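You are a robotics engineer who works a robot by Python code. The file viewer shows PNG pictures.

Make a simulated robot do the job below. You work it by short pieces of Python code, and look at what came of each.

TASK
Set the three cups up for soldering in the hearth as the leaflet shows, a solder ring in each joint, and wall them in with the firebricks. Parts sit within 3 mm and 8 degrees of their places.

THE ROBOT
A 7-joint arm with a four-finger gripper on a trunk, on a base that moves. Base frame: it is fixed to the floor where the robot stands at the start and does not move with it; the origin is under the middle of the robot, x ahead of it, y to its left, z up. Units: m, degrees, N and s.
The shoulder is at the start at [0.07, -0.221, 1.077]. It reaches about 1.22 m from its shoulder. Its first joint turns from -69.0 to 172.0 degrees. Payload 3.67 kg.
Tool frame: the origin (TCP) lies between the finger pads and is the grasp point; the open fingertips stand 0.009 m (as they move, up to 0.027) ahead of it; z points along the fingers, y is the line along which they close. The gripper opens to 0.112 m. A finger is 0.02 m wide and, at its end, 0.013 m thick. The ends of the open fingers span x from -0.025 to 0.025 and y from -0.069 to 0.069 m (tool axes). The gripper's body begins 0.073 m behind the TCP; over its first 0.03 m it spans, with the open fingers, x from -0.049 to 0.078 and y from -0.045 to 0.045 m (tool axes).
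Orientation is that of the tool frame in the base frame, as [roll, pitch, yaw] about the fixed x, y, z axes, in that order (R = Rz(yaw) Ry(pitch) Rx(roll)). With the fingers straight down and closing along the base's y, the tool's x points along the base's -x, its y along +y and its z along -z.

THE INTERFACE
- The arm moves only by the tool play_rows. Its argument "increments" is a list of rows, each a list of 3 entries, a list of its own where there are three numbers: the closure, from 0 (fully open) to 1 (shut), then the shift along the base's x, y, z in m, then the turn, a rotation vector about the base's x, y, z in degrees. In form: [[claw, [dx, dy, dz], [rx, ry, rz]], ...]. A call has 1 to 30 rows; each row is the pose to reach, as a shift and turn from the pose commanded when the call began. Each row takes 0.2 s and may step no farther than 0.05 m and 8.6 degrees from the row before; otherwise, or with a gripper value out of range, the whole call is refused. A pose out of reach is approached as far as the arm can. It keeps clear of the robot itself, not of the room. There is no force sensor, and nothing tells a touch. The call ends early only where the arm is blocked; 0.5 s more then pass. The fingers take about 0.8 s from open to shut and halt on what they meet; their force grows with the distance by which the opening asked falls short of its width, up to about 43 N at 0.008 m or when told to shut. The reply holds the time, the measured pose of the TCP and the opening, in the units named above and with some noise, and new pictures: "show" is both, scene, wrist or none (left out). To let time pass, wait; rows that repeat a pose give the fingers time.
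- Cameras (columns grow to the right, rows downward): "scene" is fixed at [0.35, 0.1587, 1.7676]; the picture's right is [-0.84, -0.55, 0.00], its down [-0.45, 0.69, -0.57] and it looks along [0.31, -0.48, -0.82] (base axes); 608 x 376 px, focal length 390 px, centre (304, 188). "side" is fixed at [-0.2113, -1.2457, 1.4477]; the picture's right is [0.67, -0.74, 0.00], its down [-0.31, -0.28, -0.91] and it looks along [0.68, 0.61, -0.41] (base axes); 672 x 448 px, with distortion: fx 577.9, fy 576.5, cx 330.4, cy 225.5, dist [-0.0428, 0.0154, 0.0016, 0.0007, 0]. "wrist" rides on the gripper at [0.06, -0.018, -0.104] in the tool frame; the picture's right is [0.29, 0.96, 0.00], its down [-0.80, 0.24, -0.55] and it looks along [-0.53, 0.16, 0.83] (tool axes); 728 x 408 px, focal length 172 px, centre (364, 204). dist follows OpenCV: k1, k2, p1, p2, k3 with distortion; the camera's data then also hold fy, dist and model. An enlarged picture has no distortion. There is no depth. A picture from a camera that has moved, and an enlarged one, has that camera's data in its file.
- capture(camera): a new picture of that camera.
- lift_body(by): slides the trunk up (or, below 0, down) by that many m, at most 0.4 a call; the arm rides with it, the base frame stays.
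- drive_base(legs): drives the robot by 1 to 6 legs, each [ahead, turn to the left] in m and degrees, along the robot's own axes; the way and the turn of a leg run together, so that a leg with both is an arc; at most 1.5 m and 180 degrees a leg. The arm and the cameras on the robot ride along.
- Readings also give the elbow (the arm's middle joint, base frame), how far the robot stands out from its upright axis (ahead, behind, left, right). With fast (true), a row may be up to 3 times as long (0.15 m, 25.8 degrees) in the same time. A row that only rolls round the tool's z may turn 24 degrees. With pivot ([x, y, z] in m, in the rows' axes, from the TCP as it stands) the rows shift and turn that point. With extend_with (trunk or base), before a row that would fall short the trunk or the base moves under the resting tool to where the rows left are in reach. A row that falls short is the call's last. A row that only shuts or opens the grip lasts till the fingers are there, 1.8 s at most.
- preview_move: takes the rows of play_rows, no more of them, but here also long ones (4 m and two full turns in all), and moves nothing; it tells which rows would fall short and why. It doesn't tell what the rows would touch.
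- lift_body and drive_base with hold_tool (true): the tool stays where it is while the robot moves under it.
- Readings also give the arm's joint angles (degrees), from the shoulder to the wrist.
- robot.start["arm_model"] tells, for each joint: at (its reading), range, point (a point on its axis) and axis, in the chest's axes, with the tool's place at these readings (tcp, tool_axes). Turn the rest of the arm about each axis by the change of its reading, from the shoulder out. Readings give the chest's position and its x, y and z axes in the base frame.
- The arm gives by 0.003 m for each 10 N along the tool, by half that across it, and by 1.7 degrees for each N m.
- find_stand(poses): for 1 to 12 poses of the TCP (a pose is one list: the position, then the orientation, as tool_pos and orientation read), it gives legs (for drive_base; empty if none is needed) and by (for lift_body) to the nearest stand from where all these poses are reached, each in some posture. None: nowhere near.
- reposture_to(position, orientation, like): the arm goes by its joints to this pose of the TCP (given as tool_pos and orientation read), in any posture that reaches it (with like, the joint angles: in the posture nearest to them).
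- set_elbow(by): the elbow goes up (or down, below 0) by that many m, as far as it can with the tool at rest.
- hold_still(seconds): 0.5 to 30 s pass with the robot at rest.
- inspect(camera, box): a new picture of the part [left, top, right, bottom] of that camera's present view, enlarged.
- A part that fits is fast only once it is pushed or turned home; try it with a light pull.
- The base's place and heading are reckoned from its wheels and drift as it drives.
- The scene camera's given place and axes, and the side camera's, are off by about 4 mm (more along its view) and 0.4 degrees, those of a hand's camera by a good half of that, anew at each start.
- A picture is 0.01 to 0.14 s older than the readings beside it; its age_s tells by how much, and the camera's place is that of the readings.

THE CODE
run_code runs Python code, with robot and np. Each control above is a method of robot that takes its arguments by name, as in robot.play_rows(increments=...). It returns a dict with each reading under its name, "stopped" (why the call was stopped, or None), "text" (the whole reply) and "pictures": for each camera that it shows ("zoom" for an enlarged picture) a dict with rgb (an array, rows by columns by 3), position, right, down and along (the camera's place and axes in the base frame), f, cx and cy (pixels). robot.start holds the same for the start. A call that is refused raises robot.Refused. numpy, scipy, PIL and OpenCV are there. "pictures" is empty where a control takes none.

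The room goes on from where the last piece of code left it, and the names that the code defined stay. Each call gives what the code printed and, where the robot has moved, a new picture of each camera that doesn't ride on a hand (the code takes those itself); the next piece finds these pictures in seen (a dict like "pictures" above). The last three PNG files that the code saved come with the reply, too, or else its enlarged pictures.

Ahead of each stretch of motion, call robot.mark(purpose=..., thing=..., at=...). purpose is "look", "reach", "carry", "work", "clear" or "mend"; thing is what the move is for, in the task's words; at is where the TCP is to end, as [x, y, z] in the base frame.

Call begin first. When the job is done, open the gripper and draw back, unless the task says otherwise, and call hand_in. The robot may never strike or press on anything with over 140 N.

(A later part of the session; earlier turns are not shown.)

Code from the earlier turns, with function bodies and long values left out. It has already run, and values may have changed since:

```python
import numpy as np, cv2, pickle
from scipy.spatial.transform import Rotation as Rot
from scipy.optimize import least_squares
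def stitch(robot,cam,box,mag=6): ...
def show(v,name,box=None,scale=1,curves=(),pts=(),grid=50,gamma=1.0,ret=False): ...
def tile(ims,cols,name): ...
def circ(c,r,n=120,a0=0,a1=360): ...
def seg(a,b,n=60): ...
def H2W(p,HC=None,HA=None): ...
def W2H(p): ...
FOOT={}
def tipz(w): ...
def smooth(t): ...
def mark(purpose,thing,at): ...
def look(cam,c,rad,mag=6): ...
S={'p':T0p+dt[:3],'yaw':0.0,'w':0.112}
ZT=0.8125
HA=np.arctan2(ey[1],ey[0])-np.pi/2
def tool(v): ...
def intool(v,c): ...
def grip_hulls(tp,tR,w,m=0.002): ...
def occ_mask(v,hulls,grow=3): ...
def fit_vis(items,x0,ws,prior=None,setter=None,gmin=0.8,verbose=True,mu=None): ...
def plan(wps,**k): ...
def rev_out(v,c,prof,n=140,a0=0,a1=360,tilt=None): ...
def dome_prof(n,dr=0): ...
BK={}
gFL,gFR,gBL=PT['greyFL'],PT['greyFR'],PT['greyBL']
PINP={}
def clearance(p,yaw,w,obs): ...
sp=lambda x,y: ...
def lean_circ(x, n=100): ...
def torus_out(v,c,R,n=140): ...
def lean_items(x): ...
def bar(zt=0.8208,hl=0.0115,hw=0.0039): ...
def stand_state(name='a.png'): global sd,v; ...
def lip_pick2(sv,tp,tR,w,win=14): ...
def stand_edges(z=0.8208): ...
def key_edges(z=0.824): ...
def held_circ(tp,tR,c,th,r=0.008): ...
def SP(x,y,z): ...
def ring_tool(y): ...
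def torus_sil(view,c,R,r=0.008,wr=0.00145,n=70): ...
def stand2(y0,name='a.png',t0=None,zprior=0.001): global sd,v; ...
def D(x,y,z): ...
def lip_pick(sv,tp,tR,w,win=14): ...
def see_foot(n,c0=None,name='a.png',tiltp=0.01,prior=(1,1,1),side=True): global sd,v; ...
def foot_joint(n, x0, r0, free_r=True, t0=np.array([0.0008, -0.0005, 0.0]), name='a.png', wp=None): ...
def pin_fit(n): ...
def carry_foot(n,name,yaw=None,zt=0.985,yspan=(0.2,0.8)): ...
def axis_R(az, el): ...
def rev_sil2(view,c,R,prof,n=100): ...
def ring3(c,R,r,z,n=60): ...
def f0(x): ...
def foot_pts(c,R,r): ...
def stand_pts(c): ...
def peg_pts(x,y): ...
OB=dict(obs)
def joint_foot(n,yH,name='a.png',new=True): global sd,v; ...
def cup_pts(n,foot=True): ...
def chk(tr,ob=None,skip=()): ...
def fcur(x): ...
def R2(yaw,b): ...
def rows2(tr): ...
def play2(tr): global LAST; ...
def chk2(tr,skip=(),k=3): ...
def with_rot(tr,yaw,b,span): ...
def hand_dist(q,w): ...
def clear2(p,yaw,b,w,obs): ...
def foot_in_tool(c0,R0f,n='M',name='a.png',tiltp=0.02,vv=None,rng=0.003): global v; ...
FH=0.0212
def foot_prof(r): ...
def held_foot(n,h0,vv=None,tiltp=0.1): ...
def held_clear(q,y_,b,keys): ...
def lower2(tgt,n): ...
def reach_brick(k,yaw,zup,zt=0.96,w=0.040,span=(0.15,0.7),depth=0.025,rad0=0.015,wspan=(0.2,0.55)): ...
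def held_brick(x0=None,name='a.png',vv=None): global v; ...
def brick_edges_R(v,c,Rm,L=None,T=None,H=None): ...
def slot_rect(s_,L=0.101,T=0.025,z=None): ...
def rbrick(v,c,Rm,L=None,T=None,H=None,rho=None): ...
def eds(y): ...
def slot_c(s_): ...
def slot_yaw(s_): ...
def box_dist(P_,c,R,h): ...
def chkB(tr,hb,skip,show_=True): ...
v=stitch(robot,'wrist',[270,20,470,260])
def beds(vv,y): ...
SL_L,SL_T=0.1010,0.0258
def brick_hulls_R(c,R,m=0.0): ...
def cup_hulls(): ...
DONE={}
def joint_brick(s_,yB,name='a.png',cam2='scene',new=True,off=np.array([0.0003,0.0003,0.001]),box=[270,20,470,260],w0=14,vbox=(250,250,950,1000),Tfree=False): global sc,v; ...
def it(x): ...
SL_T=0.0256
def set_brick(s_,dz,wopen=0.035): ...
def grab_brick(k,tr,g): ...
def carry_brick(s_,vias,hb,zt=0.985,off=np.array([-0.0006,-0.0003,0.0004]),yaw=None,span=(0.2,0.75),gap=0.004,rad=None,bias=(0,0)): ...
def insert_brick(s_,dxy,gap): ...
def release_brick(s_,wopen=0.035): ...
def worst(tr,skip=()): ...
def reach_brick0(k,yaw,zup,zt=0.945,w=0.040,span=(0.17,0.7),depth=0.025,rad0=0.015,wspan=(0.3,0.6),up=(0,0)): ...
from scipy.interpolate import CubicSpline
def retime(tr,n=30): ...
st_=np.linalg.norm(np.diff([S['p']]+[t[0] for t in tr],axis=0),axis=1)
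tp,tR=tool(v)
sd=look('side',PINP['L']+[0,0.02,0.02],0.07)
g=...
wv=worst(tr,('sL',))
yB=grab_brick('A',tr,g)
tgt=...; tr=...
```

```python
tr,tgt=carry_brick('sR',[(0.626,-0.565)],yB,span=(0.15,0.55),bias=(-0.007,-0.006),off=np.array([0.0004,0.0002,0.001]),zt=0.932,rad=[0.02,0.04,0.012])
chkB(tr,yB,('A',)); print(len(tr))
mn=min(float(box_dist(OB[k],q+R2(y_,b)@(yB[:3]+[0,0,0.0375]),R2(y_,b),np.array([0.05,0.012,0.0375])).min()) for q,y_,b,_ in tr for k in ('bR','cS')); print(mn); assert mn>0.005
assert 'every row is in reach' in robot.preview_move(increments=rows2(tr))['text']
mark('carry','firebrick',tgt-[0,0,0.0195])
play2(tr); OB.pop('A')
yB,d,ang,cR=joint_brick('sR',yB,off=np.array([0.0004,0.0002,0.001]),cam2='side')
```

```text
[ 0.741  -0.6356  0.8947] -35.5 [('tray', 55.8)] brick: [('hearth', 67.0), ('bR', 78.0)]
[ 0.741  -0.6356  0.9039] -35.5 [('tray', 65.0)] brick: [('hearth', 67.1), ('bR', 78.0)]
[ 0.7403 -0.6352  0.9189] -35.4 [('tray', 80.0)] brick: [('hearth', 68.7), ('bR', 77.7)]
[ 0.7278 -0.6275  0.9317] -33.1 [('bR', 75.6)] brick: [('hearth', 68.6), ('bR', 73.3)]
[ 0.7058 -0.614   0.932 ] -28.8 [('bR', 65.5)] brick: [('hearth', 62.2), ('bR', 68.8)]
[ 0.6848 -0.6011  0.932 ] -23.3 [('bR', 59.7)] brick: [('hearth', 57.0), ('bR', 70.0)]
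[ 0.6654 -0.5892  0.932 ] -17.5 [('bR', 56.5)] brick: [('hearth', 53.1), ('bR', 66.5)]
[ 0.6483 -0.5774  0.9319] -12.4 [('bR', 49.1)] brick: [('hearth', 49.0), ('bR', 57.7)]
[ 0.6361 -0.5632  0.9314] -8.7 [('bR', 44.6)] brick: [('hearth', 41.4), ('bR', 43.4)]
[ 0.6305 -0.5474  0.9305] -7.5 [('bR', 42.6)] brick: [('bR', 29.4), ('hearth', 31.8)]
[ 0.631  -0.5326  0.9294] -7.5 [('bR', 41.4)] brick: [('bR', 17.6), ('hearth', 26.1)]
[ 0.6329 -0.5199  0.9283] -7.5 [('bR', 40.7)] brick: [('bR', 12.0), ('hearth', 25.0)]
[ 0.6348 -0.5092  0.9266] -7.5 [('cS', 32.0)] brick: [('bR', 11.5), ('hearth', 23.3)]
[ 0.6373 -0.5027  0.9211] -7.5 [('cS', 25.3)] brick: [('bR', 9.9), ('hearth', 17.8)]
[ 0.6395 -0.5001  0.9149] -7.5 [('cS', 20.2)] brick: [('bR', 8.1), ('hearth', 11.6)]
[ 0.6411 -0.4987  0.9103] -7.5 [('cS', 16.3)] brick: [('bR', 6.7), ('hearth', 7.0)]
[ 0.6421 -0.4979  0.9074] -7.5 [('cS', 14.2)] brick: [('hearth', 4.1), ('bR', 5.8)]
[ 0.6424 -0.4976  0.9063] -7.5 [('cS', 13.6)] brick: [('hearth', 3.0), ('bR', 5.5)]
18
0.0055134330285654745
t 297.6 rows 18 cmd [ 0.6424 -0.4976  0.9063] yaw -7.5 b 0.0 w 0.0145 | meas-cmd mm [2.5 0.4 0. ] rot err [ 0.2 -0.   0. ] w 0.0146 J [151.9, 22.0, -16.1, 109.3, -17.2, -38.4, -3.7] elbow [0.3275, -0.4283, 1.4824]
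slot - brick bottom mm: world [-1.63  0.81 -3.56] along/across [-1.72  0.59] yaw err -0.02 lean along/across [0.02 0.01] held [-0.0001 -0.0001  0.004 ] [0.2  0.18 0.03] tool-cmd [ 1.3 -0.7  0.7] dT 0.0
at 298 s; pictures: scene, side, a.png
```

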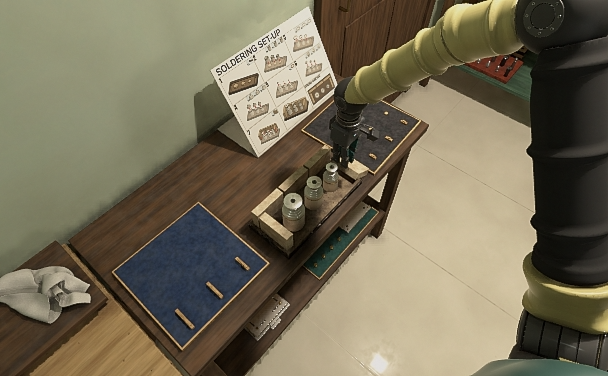

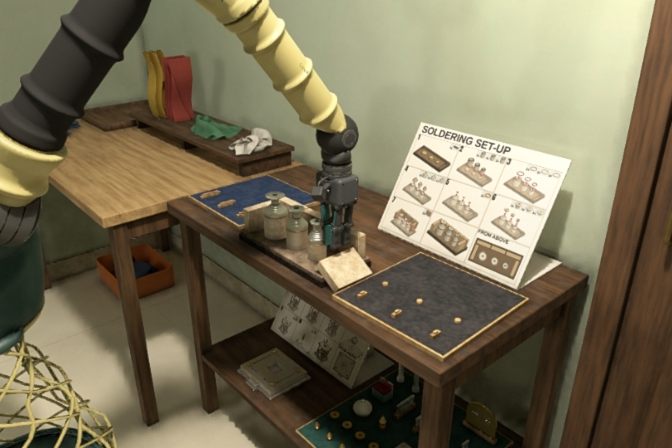

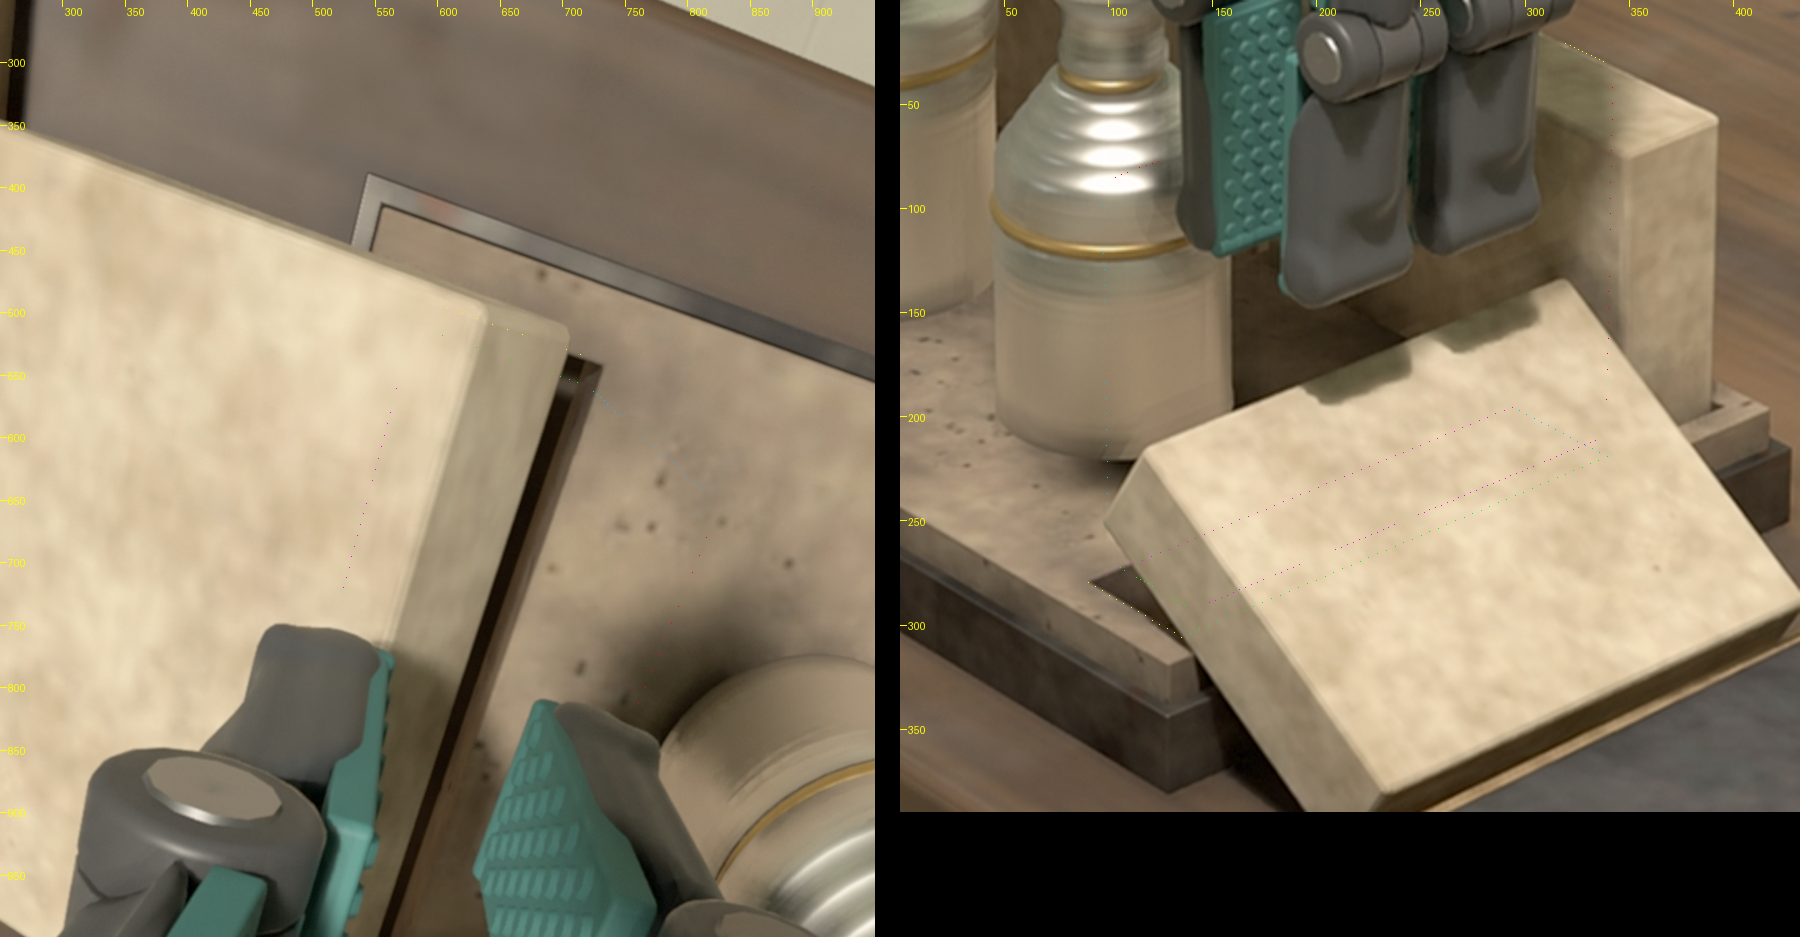

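```python
sdH=stitch(robot,'side',[232,185,385,300]); scH=stitch(robot,'scene',[245,140,380,262])
vW=stitch(robot,'wrist',[170,40,500,330])
cv1=[rev_out(sdH,PINP[n],dome_prof(n),100) for n in 'LMS']+[circ(PINP[n]+[0,0,0.024+0.0029+FH],FOOT[n][3],60) for n in 'LMS']+[e for k in DONE for _,e in rbrick(sdH,*DONE[k])]
cv2_=[circ(PINP[n]+[0,0,0.024+0.0029+FH],FOOT[n][3],60) for n in 'LMS']+[e for k in DONE for _,e in rbrick(scH,*DONE[k])]
tile([show(sdH,None,ret=True,scale=1.05,curves=cv1),show(scH,None,ret=True,scale=1.15,curves=cv2_)],2,'a.png')
show(vW,'b.png',scale=0.7)
```

```text
at 298 s; pictures: a.png, b.png
```

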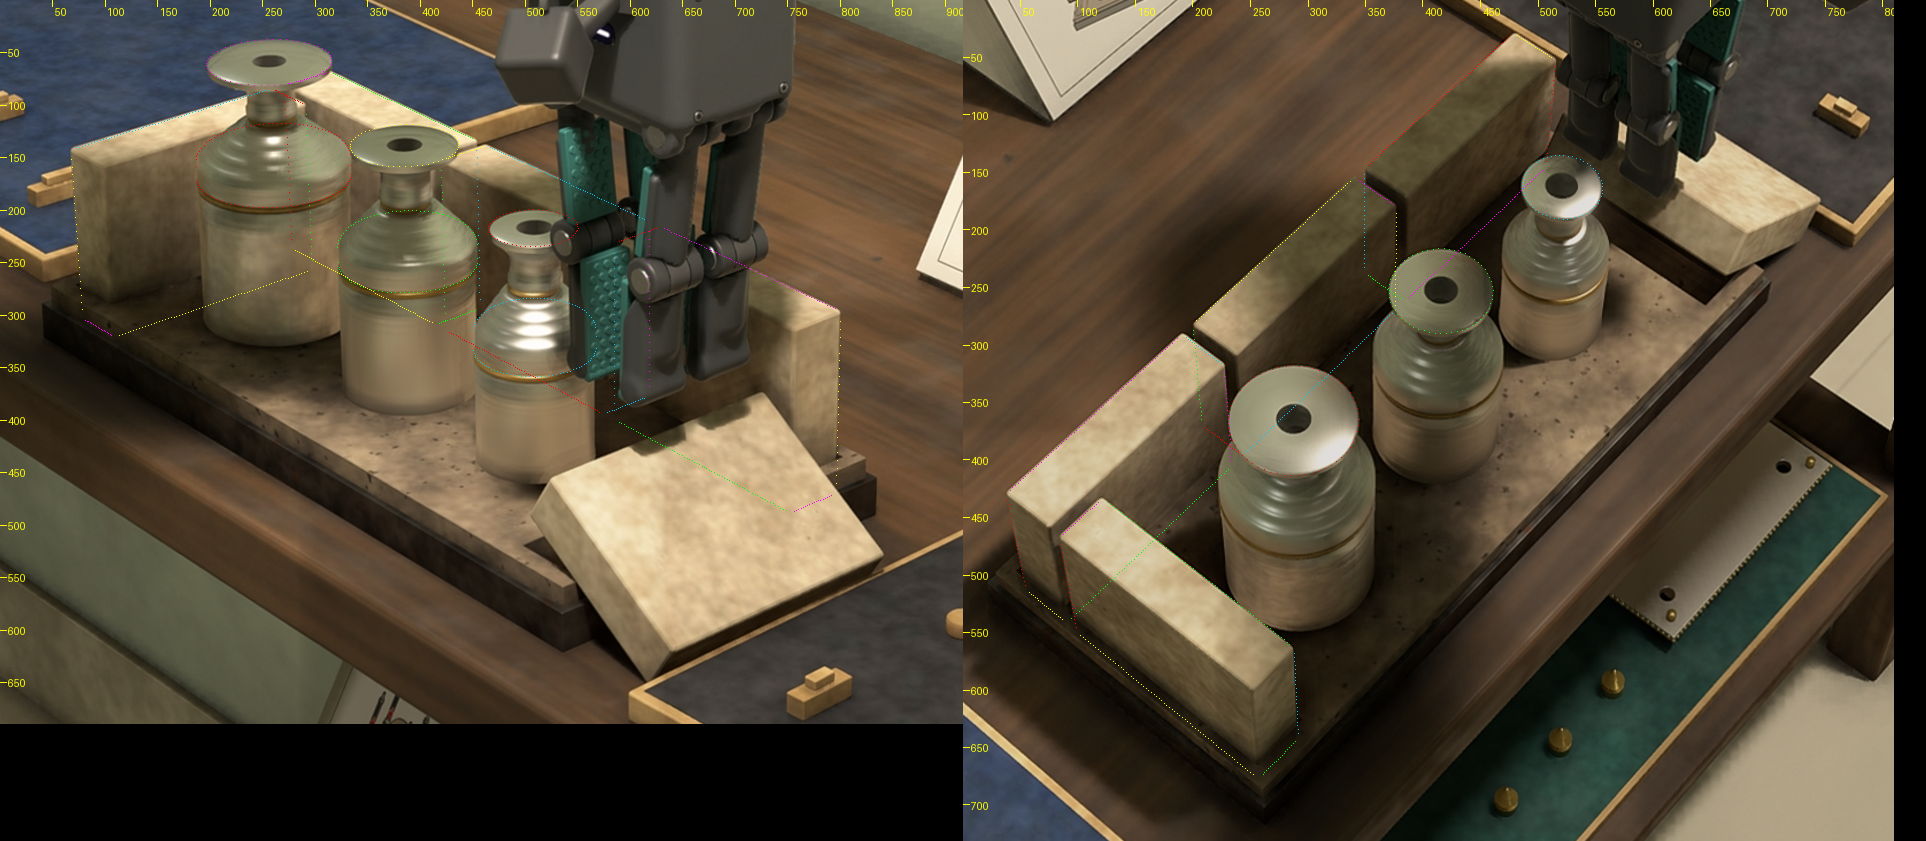

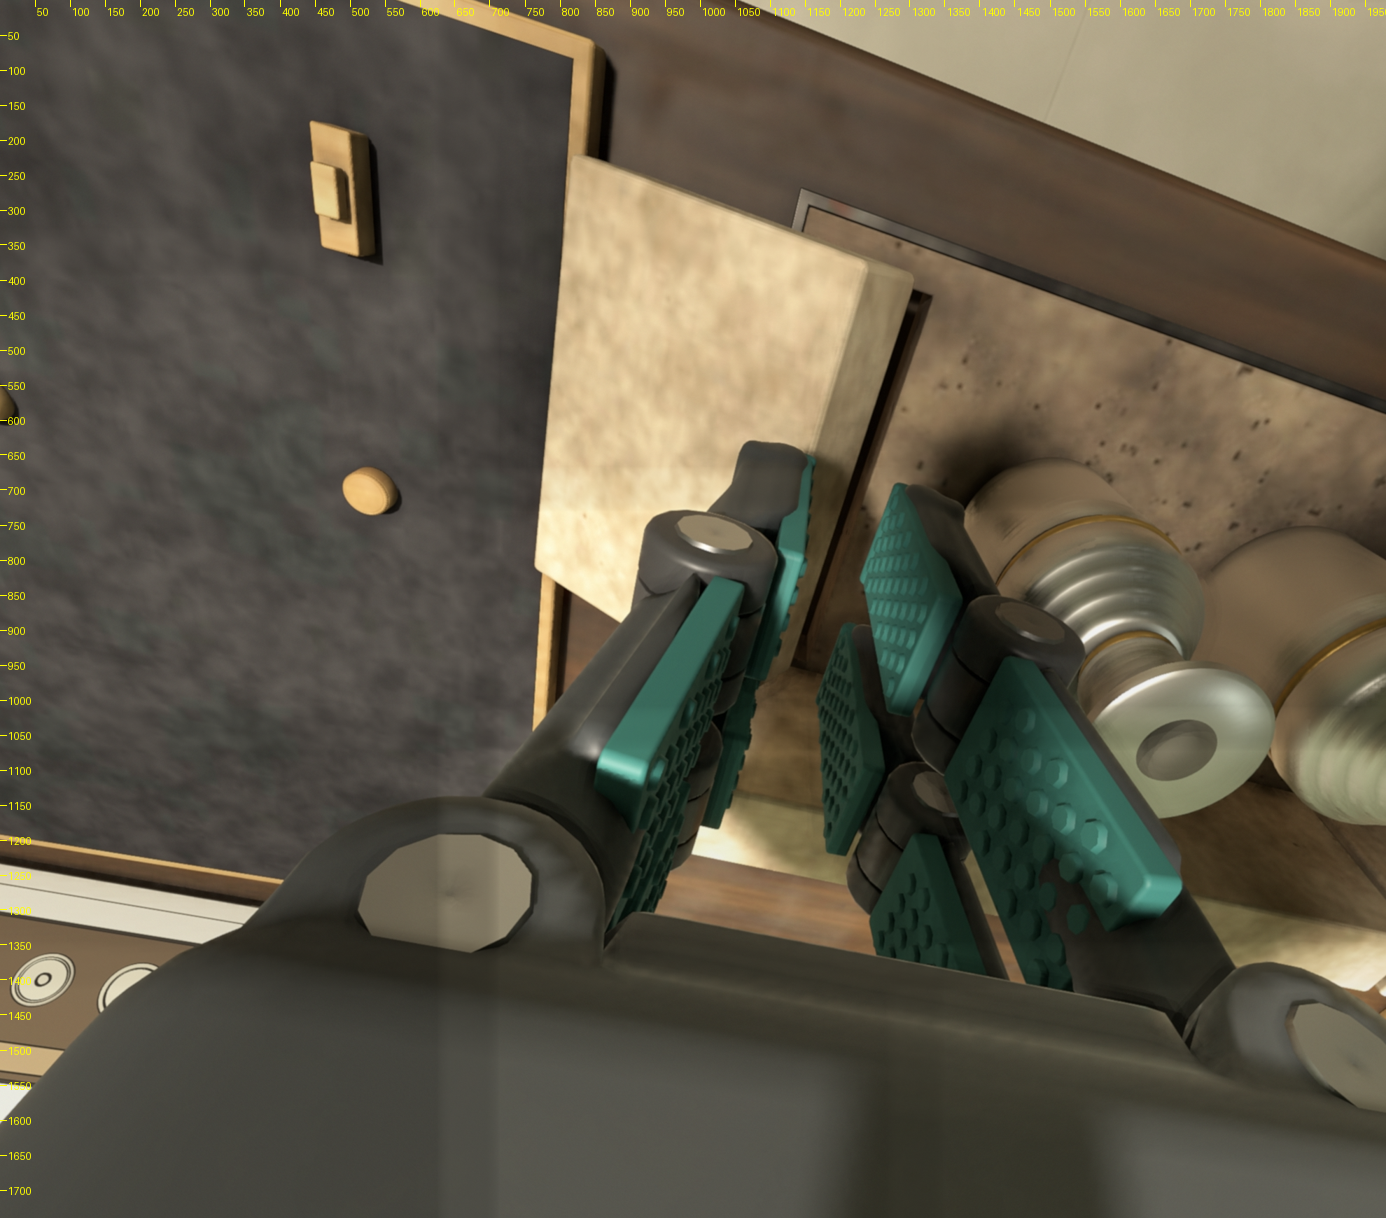

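```python
def box_pts(c,R,h=(0.0495,0.012,0.0375)): return np.array([c+R@(np.array([a,b,z])*h) for a in (-1,1) for b in (-1,1) for z in (-1,1)])
def lean_R(x): return Rot.from_euler('xyz',[x[3],x[4],x[5]]).as_matrix()
def rbox_sil(view,c,R,h=np.array([0.0495,0.012,0.0375]),rho=0.0015):
    cam=view.pose()[0]; p=(cam-c)@R; hi=h-rho; out=[]
    for ax in range(3):
        o=[i for i in range(3) if i!=ax]
        for s0 in (-1,1):
            for s1 in (-1,1):
                if (p[o[0]]*s0>h[o[0]])!=(p[o[1]]*s1>h[o[1]]):
                    a=np.zeros(3); a[o[0]]=s0*hi[o[0]]; a[o[1]]=s1*hi[o[1]]; b=a.copy(); a[ax]=-hi[ax]; b[ax]=hi[ax]
                    P=c+seg(a,b,int(hi[ax]*1400))@R.T; N=np.cross(P[-1]-P[0],P[0]-cam); N/=np.linalg.norm(N)
                    if N@(P[0]-c)<0: N=-N
                    out.append((P+rho*N)[1:-1])
    return out
# hand-picked corners in the side mosaic (x sign, face sign, height sign): upper face is -y side
pk={(-1,-1,1):(525,456),(1,-1,1):(728,373),(1,-1,-1):(842,527),(-1,-1,-1):(641,620),(-1,1,-1):(617,648),(-1,1,1):(504,490)}
ps={(-1,-1,1):(664,205),(-1,1,1):(658,240),(-1,-1,-1):(745,174),(-1,1,-1):(738,207)}
h_=np.array([0.049,0.0115,0.037])
def f0(x):
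    R=lean_R(x); return np.concatenate([sdH.proj(x[:3]+R@(np.array(k)*h_))-np.array(u) for k,u in pk.items()]+[scH.proj(x[:3]+R@(np.array(k)*h_))-np.array(u) for k,u in ps.items()])
s=least_squares(f0,[0.632,-0.535,0.835,np.radians(-50),0,HA],x_scale=[.001]*3+[.02]*3,loss='soft_l1'); xb=s.x; print(xb[:3],np.degrees(xb[3:]),s.fun.round(0))
tp,tR=tool(vW); vW.extra=np.r_[vW.R0@(S['p']+[0.0013,-0.0003,0.0008]-tp),0,0,0]; tp,tR=tool(vW)
gh=grip_hulls(tp,tR,0.0146,0.001); Ms={id(a):occ_mask(a,gh+(cup_hulls() if a is scH else []),3) for a in (sdH,scH,vW)}
xb=fit_vis(lambda x:[(a,e,'edge',Ms[id(a)]) for a in (sdH,scH) for e in rbox_sil(a,x[:3],lean_R(x))],xb,(4,3,2),gmin=0.6)
print(xb[:3],np.degrees(xb[3:]),'hearth frame',W2H(xb[:3]))
for P in box_pts(xb[:3],lean_R(xb)): print(np.r_[W2H(P)[:2],P[2]].round(4))
print('tray corner in hearth frame',W2H(gFL),W2H(gBL))
tile([show(sdH,None,ret=True,scale=1.9,box=(470,340,880,680),curves=rbox_sil(sdH,xb[:3],lean_R(xb))),show(vW,None,ret=True,scale=0.8,box=(650,100,1500,1000),curves=rbox_sil(vW,xb[:3],lean_R(xb))+slot_rect('sR',SL_L,SL_T)),show(scH,None,ret=True,scale=1.8,box=(500,80,790,290),curves=rbox_sil(scH,xb[:3],lean_R(xb)))],2,'a.png')
```

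```text
[ 0.6346 -0.5282  0.8304] [-59.0517  -0.1321  -8.4113] [ -0.  -2.   0.   1.   0.  -1.  -2.  -5.   1.   2.   1.   0.  14.  -1.   0.   2.  -0.  -0. -12.   4.]
fit [ 0.6338 -0.5289  0.8308 -1.0019 -0.0085 -0.1281] mad 0.25 n 388
[ 0.6338 -0.5289  0.8308] [-57.4063  -0.4849  -7.3415] hearth frame [-0.0177 -0.1748  0.0064]
[-0.0669 -0.213   0.8203]
[-0.0675 -0.1498  0.8607]
[-0.0668 -0.2001  0.8   ]
[-0.0674 -0.1369  0.8404]
[ 0.0321 -0.2127  0.8211]
[ 0.0315 -0.1495  0.8615]
[ 0.0322 -0.1997  0.8009]
[ 0.0316 -0.1366  0.8413]
tray corner in hearth frame [-0.0827 -0.2159 -0.012 ] [ 0.1983 -0.2067 -0.0119]
at 298 s; pictures: a.png
```

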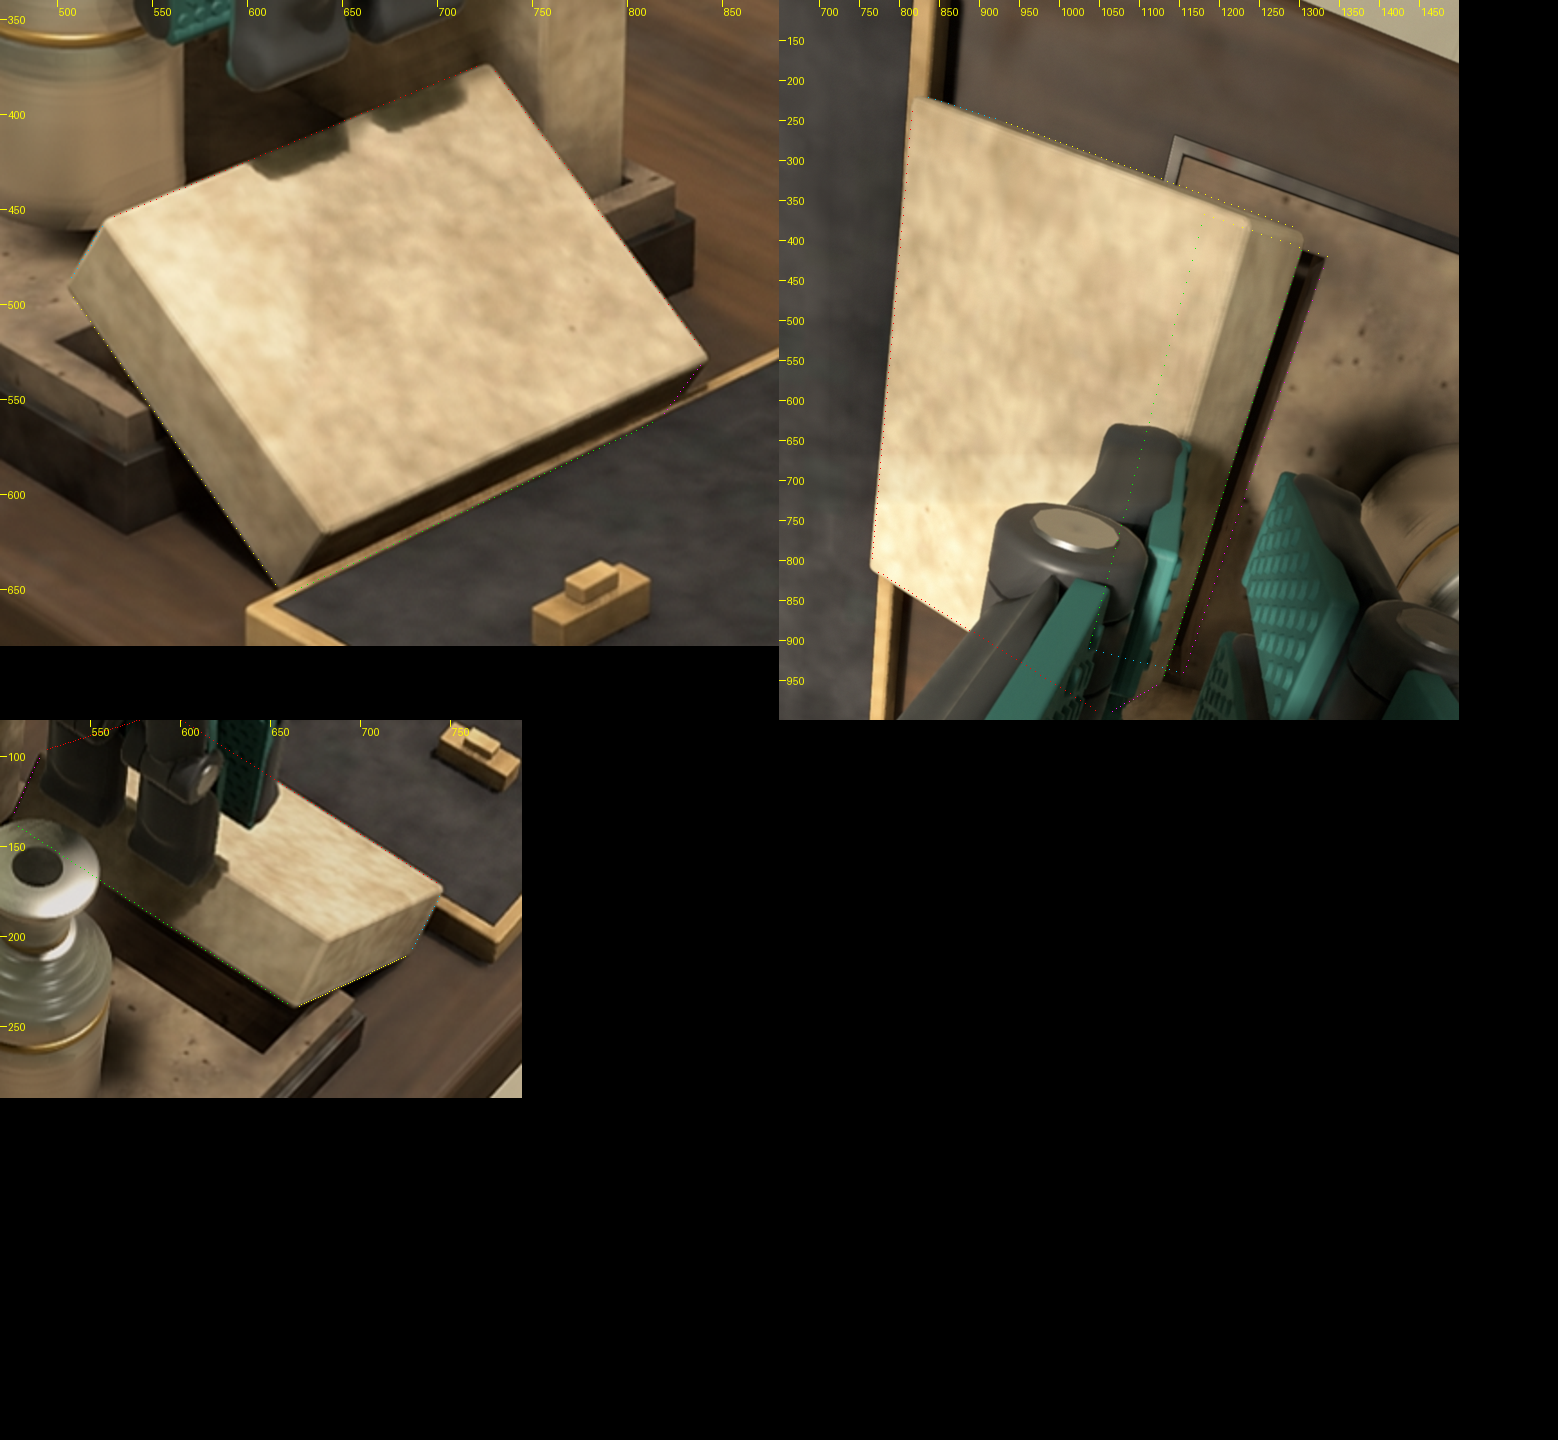

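```python
XB=xb.copy(); RBk=lean_R(XB)
def box_surf(c,R,h=np.array([0.0495,0.012,0.0375]),st=0.003):
    g=[np.linspace(-a,a,int(2*a/st)+2) for a in h]; P=np.stack(np.meshgrid(*g,indexing='ij'),-1).reshape(-1,3); P=P[(np.abs(np.abs(P)-h)<1e-9).any(1)]; return c+P@R.T
OB['A']=box_surf(XB[:3],RBk)
print([(w,round(tipz(w),4)) for w in (0.09,0.099,0.105,0.11,0.112)],W2H(PINP['S']))
ywA=np.degrees(XB[5])-90
for hy_ in (-0.185,-0.187,-0.189):
    gA=np.r_[H2W(np.array([-0.0177,hy_,0]))[:2],0.8280+tipz(0.099)]
    for w in (0.112,0.099):
        cl=[clear2(gA+[0,0,dz],ywA,0,w,{k:OB[k] for k in ('A','bR','cS','hearth','rim')}) for dz in (0,0.005,0.01,0.02,0.03,0.04)]
        print(hy_,w,{k:min(c[k] for c in cl) for k in cl[0]})
sdA=stitch(robot,'side',[300,150,375,260]); tp=S['p']+[0.0013,-0.0003,0.0008]; tR=R2(S['yaw'],0)
cb_=[tp+np.array([[x,y,z] for x,y in ((0.04,-0.04),(0.10,-0.04),(0.10,0.005),(0.04,0.005),(0.04,-0.04))])@tR.T for z in (-0.085,-0.135)]
show(sdA,'a.png',scale=1.6,curves=[np.concatenate([seg(c[i],c[i+1],30) for i in range(4)]) for c in cb_])
```

```text
[(0.09, np.float64(0.018)), (0.099, np.float64(0.0149)), (0.105, np.float64(0.0124)), (0.11, np.float64(0.01)), (0.112, np.float64(0.0089))] [-0.0177 -0.0808  0.0433]
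-0.185 0.112 {'A': 6.4, 'bR': 3.6, 'cS': 11.7, 'hearth': 9.5, 'rim': 21.5, 'tray': 21.4}
-0.185 0.099 {'A': -0.1, 'bR': 3.7, 'cS': 11.7, 'hearth': 3.6, 'rim': 15.7, 'tray': 15.5}
-0.187 0.112 {'A': 6.4, 'bR': 5.6, 'cS': 11.7, 'hearth': 9.5, 'rim': 21.5, 'tray': 21.4}
-0.187 0.099 {'A': -0.1, 'bR': 5.7, 'cS': 11.7, 'hearth': 3.6, 'rim': 15.5, 'tray': 15.5}
-0.189 0.112 {'A': 6.4, 'bR': 7.6, 'cS': 11.7, 'hearth': 9.5, 'rim': 21.5, 'tray': 21.4}
-0.189 0.099 {'A': -0.1, 'bR': 7.7, 'cS': 11.7, 'hearth': 3.6, 'rim': 15.5, 'tray': 15.5}
at 298 s; pictures: a.png
```

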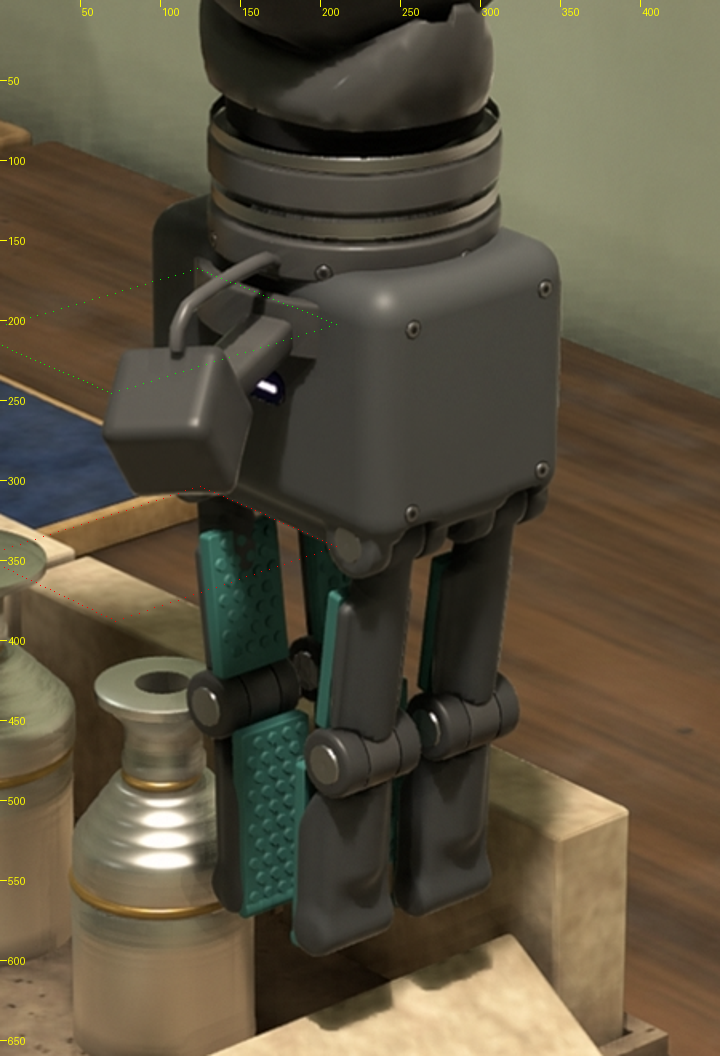

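```python
gA=np.r_[H2W(np.array([-0.0177,-0.186,0]))[:2],0.8290+tipz(0.099)]-np.array([0.0008,0,0.0008])
p0=S['p'].copy(); pT=np.r_[gA[:2]+[-0.002,-0.010],0.918]
n1=14; prof=np.cumsum(np.minimum(1,np.minimum(np.arange(1,n1+1)/3.0,(n1+1-np.arange(1,n1+1))/3.0))); prof/=prof[-1]
tr=[]
for i in range(n1):
    a=(i+1)/n1; q=p0+(pT-p0)*smooth(min(1,a*1.7))+[0,0,0.008*np.sin(np.pi*a)]-np.array([0,0,0.012])*smooth(max(0,(a-0.7)/0.3))**2
    w_=0.0145 if a<0.3 else 0.0145+(0.112-0.0145)*min(1,(a-0.3)/0.55)
    tr.append((q,S['yaw']+(ywA-S['yaw'])*prof[i],0.0,round(w_,4)))
q0=tr[-1][0]
for a in (0.17,0.37,0.57,0.74,0.87,0.96,1.0): tr.append((np.r_[q0[:2]+(gA[:2]-q0[:2])*min(1,a*1.05),q0[2]+(gA[2]-q0[2])*a],ywA,0.0,0.112))
chk2(tr); print(np.abs(np.diff([S['yaw']]+[t[1] for t in tr])).max())
print(robot.preview_move(increments=rows2(tr))['text'][:300])
```

```text
[ 0.6419 -0.4997  0.9085] -10.0 0.0 0.0145 [('cS', 20.8), ('A', 21.6), ('bR', 29.3)]
[ 0.6405 -0.5054  0.9115] -15.0 0.0 0.0145 [('A', 24.5), ('cS', 26.4), ('bR', 28.3)]
[ 0.6385 -0.5134  0.9148] -22.5 0.0 0.0145 [('bR', 27.5), ('A', 27.6), ('cS', 33.2)]
[ 0.6362 -0.5227  0.9181] -30.0 0.0 0.0145 [('bR', 28.0), ('A', 31.1), ('cS', 40.4)]
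[ 0.6339 -0.5321  0.9212] -37.5 0.0 0.0246 [('bR', 29.3), ('A', 33.7), ('cS', 43.8)]
[ 0.6318 -0.5406  0.9237] -45.0 0.0 0.0373 [('bR', 32.1), ('A', 36.1), ('cS', 47.0)]
[ 0.6302 -0.5469  0.9253] -52.4 0.0 0.05 [('bR', 34.6), ('A', 38.4), ('cS', 50.7)]
[ 0.6295 -0.5499  0.9258] -59.9 0.0 0.0626 [('bR', 33.2), ('A', 40.3), ('cS', 54.4)]
[ 0.6295 -0.5501  0.9252] -67.4 0.0 0.0753 [('bR', 29.2), ('A', 42.0), ('cS', 58.5)]
[ 0.6295 -0.5501  0.9243] -74.9 0.0 0.0879 [('bR', 25.9), ('A', 44.2), ('cS', 65.1)]
[ 0.6295 -0.5501  0.9225] -82.4 0.0 0.1006 [('bR', 24.9), ('A', 47.3), ('cS', 72.1)]
[ 0.6295 -0.5501  0.918 ] -89.9 0.0 0.112 [('bR', 26.4), ('A', 49.8), ('cS', 81.5)]
[ 0.6295 -0.5501  0.911 ] -94.8 0.0 0.112 [('bR', 22.8), ('A', 45.0), ('hearth', 77.7)]
[ 0.6295 -0.5501  0.906 ] -97.3 0.0 0.112 [('bR', 21.4), ('A', 41.9), ('hearth', 72.9)]
[ 0.6298 -0.5483  0.8953] -97.3 0.0 0.112 [('bR', 15.3), ('A', 32.1), ('hearth', 62.1)]
[ 0.6302 -0.5462  0.8827] -97.3 0.0 0.112 [('bR', 13.0), ('A', 20.6), ('hearth', 49.4)]
[ 0.6307 -0.5441  0.8701] -97.3 0.0 0.112 [('A', 9.9), ('bR', 10.8), ('hearth', 36.8)]
[ 0.631  -0.5423  0.8594] -97.3 0.0 0.112 [('A', 5.6), ('bR', 9.0), ('hearth', 26.1)]
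[ 0.6313 -0.5409  0.8512] -97.3 0.0 0.112 [('bR', 5.6), ('A', 5.7), ('hearth', 17.9)]
[ 0.6315 -0.5401  0.8456] -97.3 0.0 0.112 [('bR', 4.7), ('A', 5.7), ('hearth', 12.2)]
[ 0.6315 -0.5401  0.8431] -97.3 0.0 0.112 [('bR', 4.7), ('A', 5.7), ('hearth', 9.7)]
7.483075284306246
every row is in reach
at 298 s; pictures: scene, side
```

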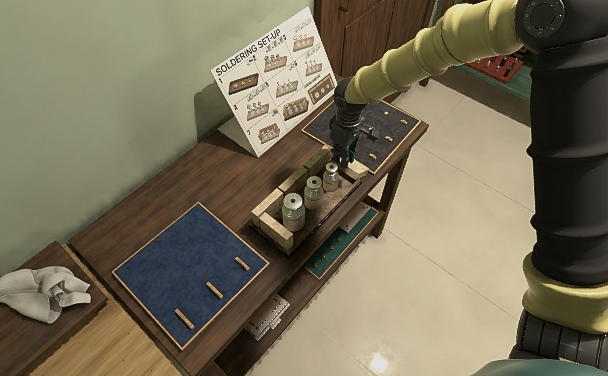

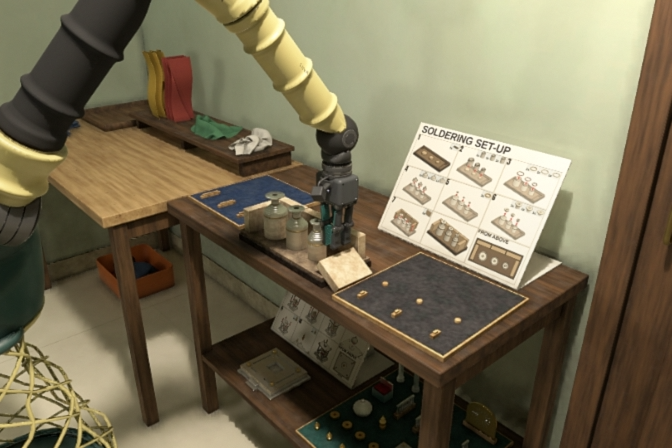

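```python
tr=tr[:14]
for a in (0.14,0.30,0.46,0.61,0.74,0.85,0.93,0.98,1.0): tr.append((np.r_[q0[:2]+(gA[:2]-q0[:2])*min(1,a*1.02),q0[2]+(gA[2]-q0[2])*a],ywA,0.0,0.112))
mark('mend','firebrick',gA)
play2(tr)
v=stitch(robot,'wrist',[230,60,540,300]); sd=look('side',XB[:3]+[0,0,0.02],0.09)
tp,tR=tool(v); v.extra=np.r_[v.R0@(S['p']+[0.0008,0,0.0008]-tp),0,0,0]; tp,tR=tool(v)
M=occ_mask(v,grip_hulls(tp,tR,LAST['gripper_width'],0.001),3)
xo=fit_vis(lambda x:[(v,e,'edge',M) for e in rbox_sil(v,XB[:3]+x,RBk)],np.zeros(3),(20,10,4,2),prior=[0.003,0.003,0.002],gmin=0.5)
print('brick centre in tool',intool(v,XB[:3]+xo),'tool-cmd',((tp-xo-S['p'])*1000).round(1),clear2(tp-xo,ywA,0,0.099,{k:OB[k] for k in ('bR','hearth','cS')}))
tile([show(v,None,ret=True,scale=0.55,curves=rbox_sil(v,XB[:3]+xo,RBk)),show(sd,None,ret=True,scale=1.8,curves=rbox_sil(sd,XB[:3],RBk))],2,'a.png')
```

```text
t 302.6 rows 23 cmd [ 0.6315 -0.5401  0.8431] yaw -97.3 b 0.0 w 0.1120 | meas-cmd mm [1.  0.5 1.7] rot err [0.1 0.1 0. ] w 0.1119 J [140.6, 11.4, -28.9, 108.2, 18.5, -33.6, 52.3] elbow [0.4162, -0.3425, 1.4506]
fit [ 0.0005 -0.0007 -0.001 ] mad 0.56 n 207
brick centre in tool [0.0105 0.0007 0.0141] tool-cmd [0.3 0.7 1.8] {'bR': 4.0, 'hearth': 5.6, 'cS': 13.6, 'tray': 17.5}
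at 303 s; pictures: scene, side
```

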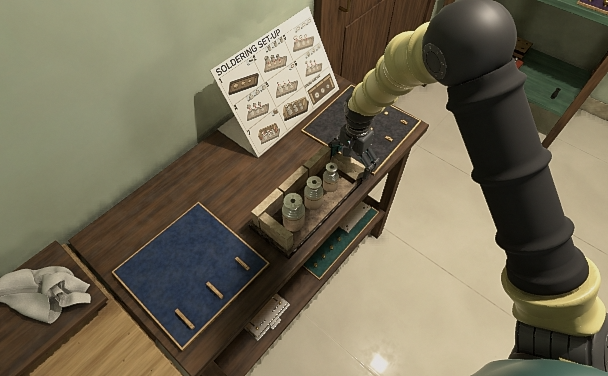

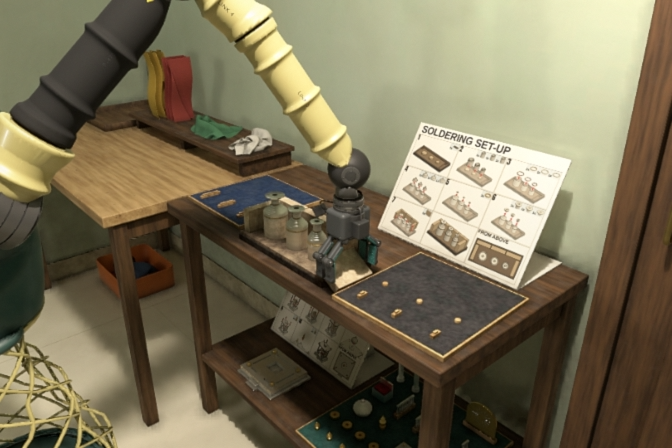

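```python
mark('mend','firebrick',S['p'])
play2([(S['p'].copy(),ywA,0.0,0.088)])
def held_box(c_t,R_t,vv=None,ws=(12,6,3,2)):
    vv=stitch(robot,'wrist',[230,60,540,300]) if vv is None else vv
    tp,tR=tool(vv); M=occ_mask(vv,grip_hulls(tp,tR,LAST['gripper_width'],0.001),3)
    def pose(x): return c_t+x[:3], Rot.from_rotvec(x[3:]).as_matrix()@R_t
    def it(x):
        c,R=pose(x); return [(vv,e,'edge',M) for e in rbox_sil(vv,tp+tR@c,tR@R)]
    x=fit_vis(it,np.zeros(6),ws,prior=[0.002,0.0005,0.002,0.01,0.04,0.01],gmin=0.5); c,R=pose(x)
    print('brick centre in tool',c.round(4),'height axis in tool',R[:,2].round(3),'angle %.1f'%np.degrees(np.arctan2(R[0,2],-R[2,2])),'w',LAST['gripper_width'])
    return c,R,vv,rbox_sil(vv,tp+tR@c,tR@R)
cT,RTk,v,cv_=held_box(intool(v,XB[:3]+xo)*[1,0,1],R2(ywA,0).T@RBk)
sd=look('side',XB[:3]+[0,0,0.02],0.09)
tile([show(v,None,ret=True,scale=0.5,curves=cv_),show(sd,None,ret=True,scale=1.7,curves=rbox_sil(sd,XB[:3],RBk))],2,'a.png')
```

```text
t 303.1 rows 1 cmd [ 0.6315 -0.5401  0.8431] yaw -97.3 b 0.0 w 0.0880 | meas-cmd mm [1.  0.1 1.7] rot err [0. 0. 0.] w 0.1002 J [140.6, 11.3, -28.9, 108.2, 18.5, -33.5, 52.3] elbow [0.4182, -0.3449, 1.4464]
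fit [-0.     -0.0004 -0.0002 -0.0005 -0.0035 -0.0041] mad 0.22 n 154
brick centre in tool [ 0.0105 -0.0004  0.0139] height axis in tool [ 0.844 -0.008 -0.536] angle 57.6 w 0.1002
at 303 s; pictures: scene, side, a.png
```

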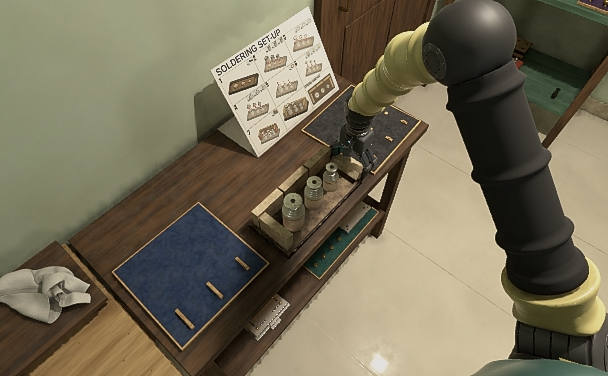

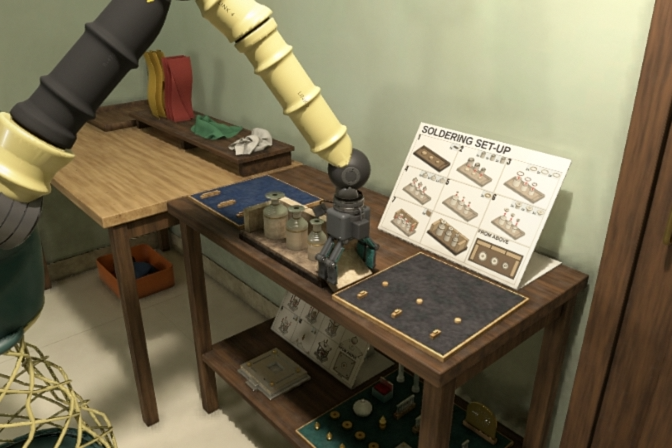

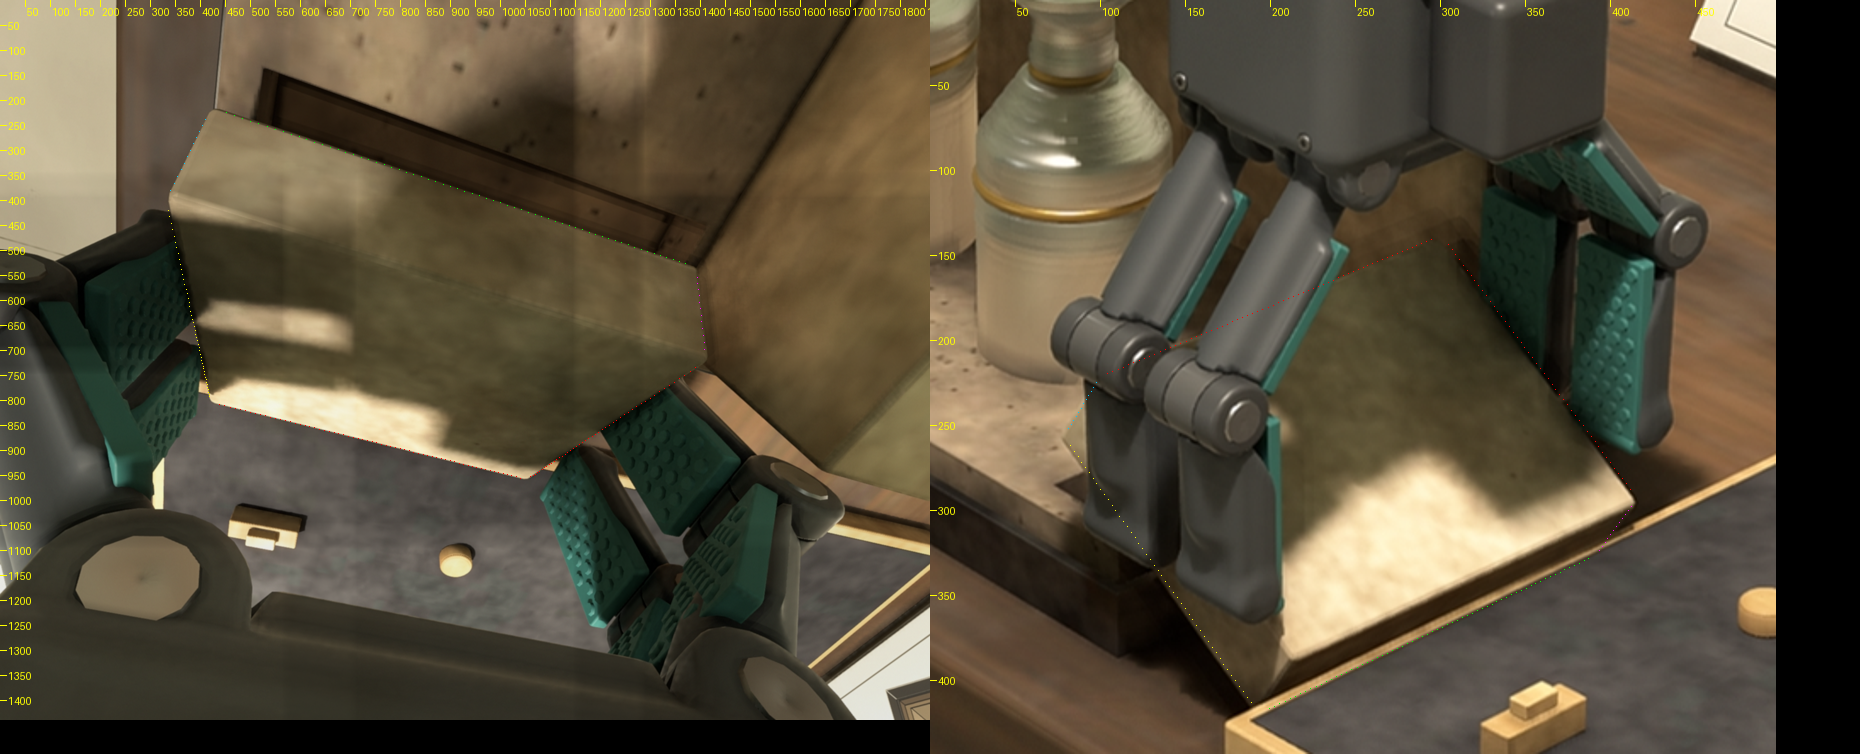

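```python
OB.pop('A',None)
bA=np.degrees(np.arctan2(RTk[0,2],-RTk[2,2])); c0=S['p']+R2(ywA,0)@cT
cS_=np.array([0.640,-0.660,ZT+0.0375+0.003-0.001])
keepp=S['p'].copy(); S['p']=c0
trc=plan([c0+[0,-0.003,0.05],np.r_[cS_[:2],0.882],cS_],rad=[0.025,0.018],v0=0.005,v1=0.002,vmax=0.022)
S['p']=keepp
trc=with_rot(trc,ywA,bA,(0.12,0.84))
tr=[(q-R2(y_,b)@cT,y_,b,S['w']) for q,y_,b,_ in trc]
for (q,y_,b,w_),(c_,_,_,_) in zip(tr,trc):
    cl=clear2(q,y_,b,0.1,OB); ks=sorted(cl,key=cl.get)[:2]; Rb=R2(y_,b)@RTk
    bc={k:round(float(box_dist(OB[k],c_,Rb,np.array([0.05,0.012,0.0375])).min())*1000,1) for k in OB}; kb=sorted(bc,key=bc.get)[:2]
    print(q.round(4),round(b,1),[(k,cl[k]) for k in ks],'brick',[(k,bc[k]) for k in kb],'low %.4f'%(box_pts(c_,Rb)[:,2].min()))
print(np.abs(np.diff([0]+[t[2] for t in tr])).max(),robot.preview_move(increments=rows2(tr))['text'][:300])
```

```text
[ 0.6315 -0.5402  0.8456] 0.0 [('bR', 4.9), ('hearth', 6.8)] brick [('hearth', -0.2), ('rim', 4.1)] low 0.8011
[ 0.6315 -0.5406  0.8528] 0.0 [('bR', 5.3), ('hearth', 13.9)] brick [('hearth', 6.1), ('rim', 7.6)] low 0.8082
[ 0.6314 -0.5416  0.8644] 1.0 [('bR', 8.1), ('hearth', 25.9)] brick [('bR', 10.8), ('rim', 13.6)] low 0.8195
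[ 0.6315 -0.5453  0.8797] 4.0 [('bR', 11.2), ('hearth', 42.5)] brick [('bR', 10.3), ('rim', 24.6)] low 0.8342
[ 0.6322 -0.5618  0.8909] 8.5 [('bR', 26.4), ('hearth', 58.0)] brick [('bR', 13.3), ('rim', 32.2)] low 0.8446
[ 0.6333 -0.5837  0.8909] 14.2 [('bR', 47.1), ('st1', 48.7)] brick [('bR', 31.1), ('peg', 31.9)] low 0.8440
[ 0.6343 -0.6043  0.8897] 20.7 [('st1', 44.2), ('peg', 49.9)] brick [('st1', 21.5), ('peg', 24.2)] low 0.8427
[ 0.6352 -0.6229  0.8883] 27.7 [('st1', 44.8), ('tray', 51.3)] brick [('st1', 18.0), ('peg', 22.8)] low 0.8419
[ 0.6361 -0.6394  0.8866] 34.7 [('tray', 48.0), ('st1', 49.0)] brick [('st1', 19.2), ('peg', 23.4)] low 0.8415
[ 0.6368 -0.6538  0.885 ] 41.4 [('tray', 45.1), ('rim', 48.2)] brick [('st1', 24.6), ('peg', 27.6)] low 0.8417
[ 0.6375 -0.6662  0.8826] 47.4 [('tray', 41.9), ('rim', 46.0)] brick [('st1', 30.3), ('peg', 32.5)] low 0.8414
[ 0.638  -0.6745  0.8755] 52.4 [('tray', 34.4), ('st2', 36.7)] brick [('st1', 32.1), ('peg', 33.3)] low 0.8365
[ 0.6382 -0.6771  0.8665] 55.8 [('tray', 25.2), ('st2', 28.0)] brick [('st1', 29.6), ('peg', 30.4)] low 0.8291
[ 0.6382 -0.6773  0.8594] 57.5 [('tray', 18.0), ('st2', 21.8)] brick [('st1', 27.5), ('peg', 28.1)] low 0.8229
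[ 0.6382 -0.6773  0.8546] 57.6 [('tray', 13.2), ('st2', 17.8)] brick [('st1', 27.4), ('peg', 27.8)] low 0.8181
[ 0.6382 -0.6773  0.8517] 57.6 [('tray', 10.3), ('st2', 15.3)] brick [('st1', 27.4), ('peg', 27.8)] low 0.8152
[ 0.6382 -0.6773  0.8506] 57.6 [('tray', 9.2), ('st2', 14.4)] brick [('st1', 27.4), ('peg', 27.8)] low 0.8141
7.022012234104288 every row is in reach
at 303 s; pictures: scene, side
```

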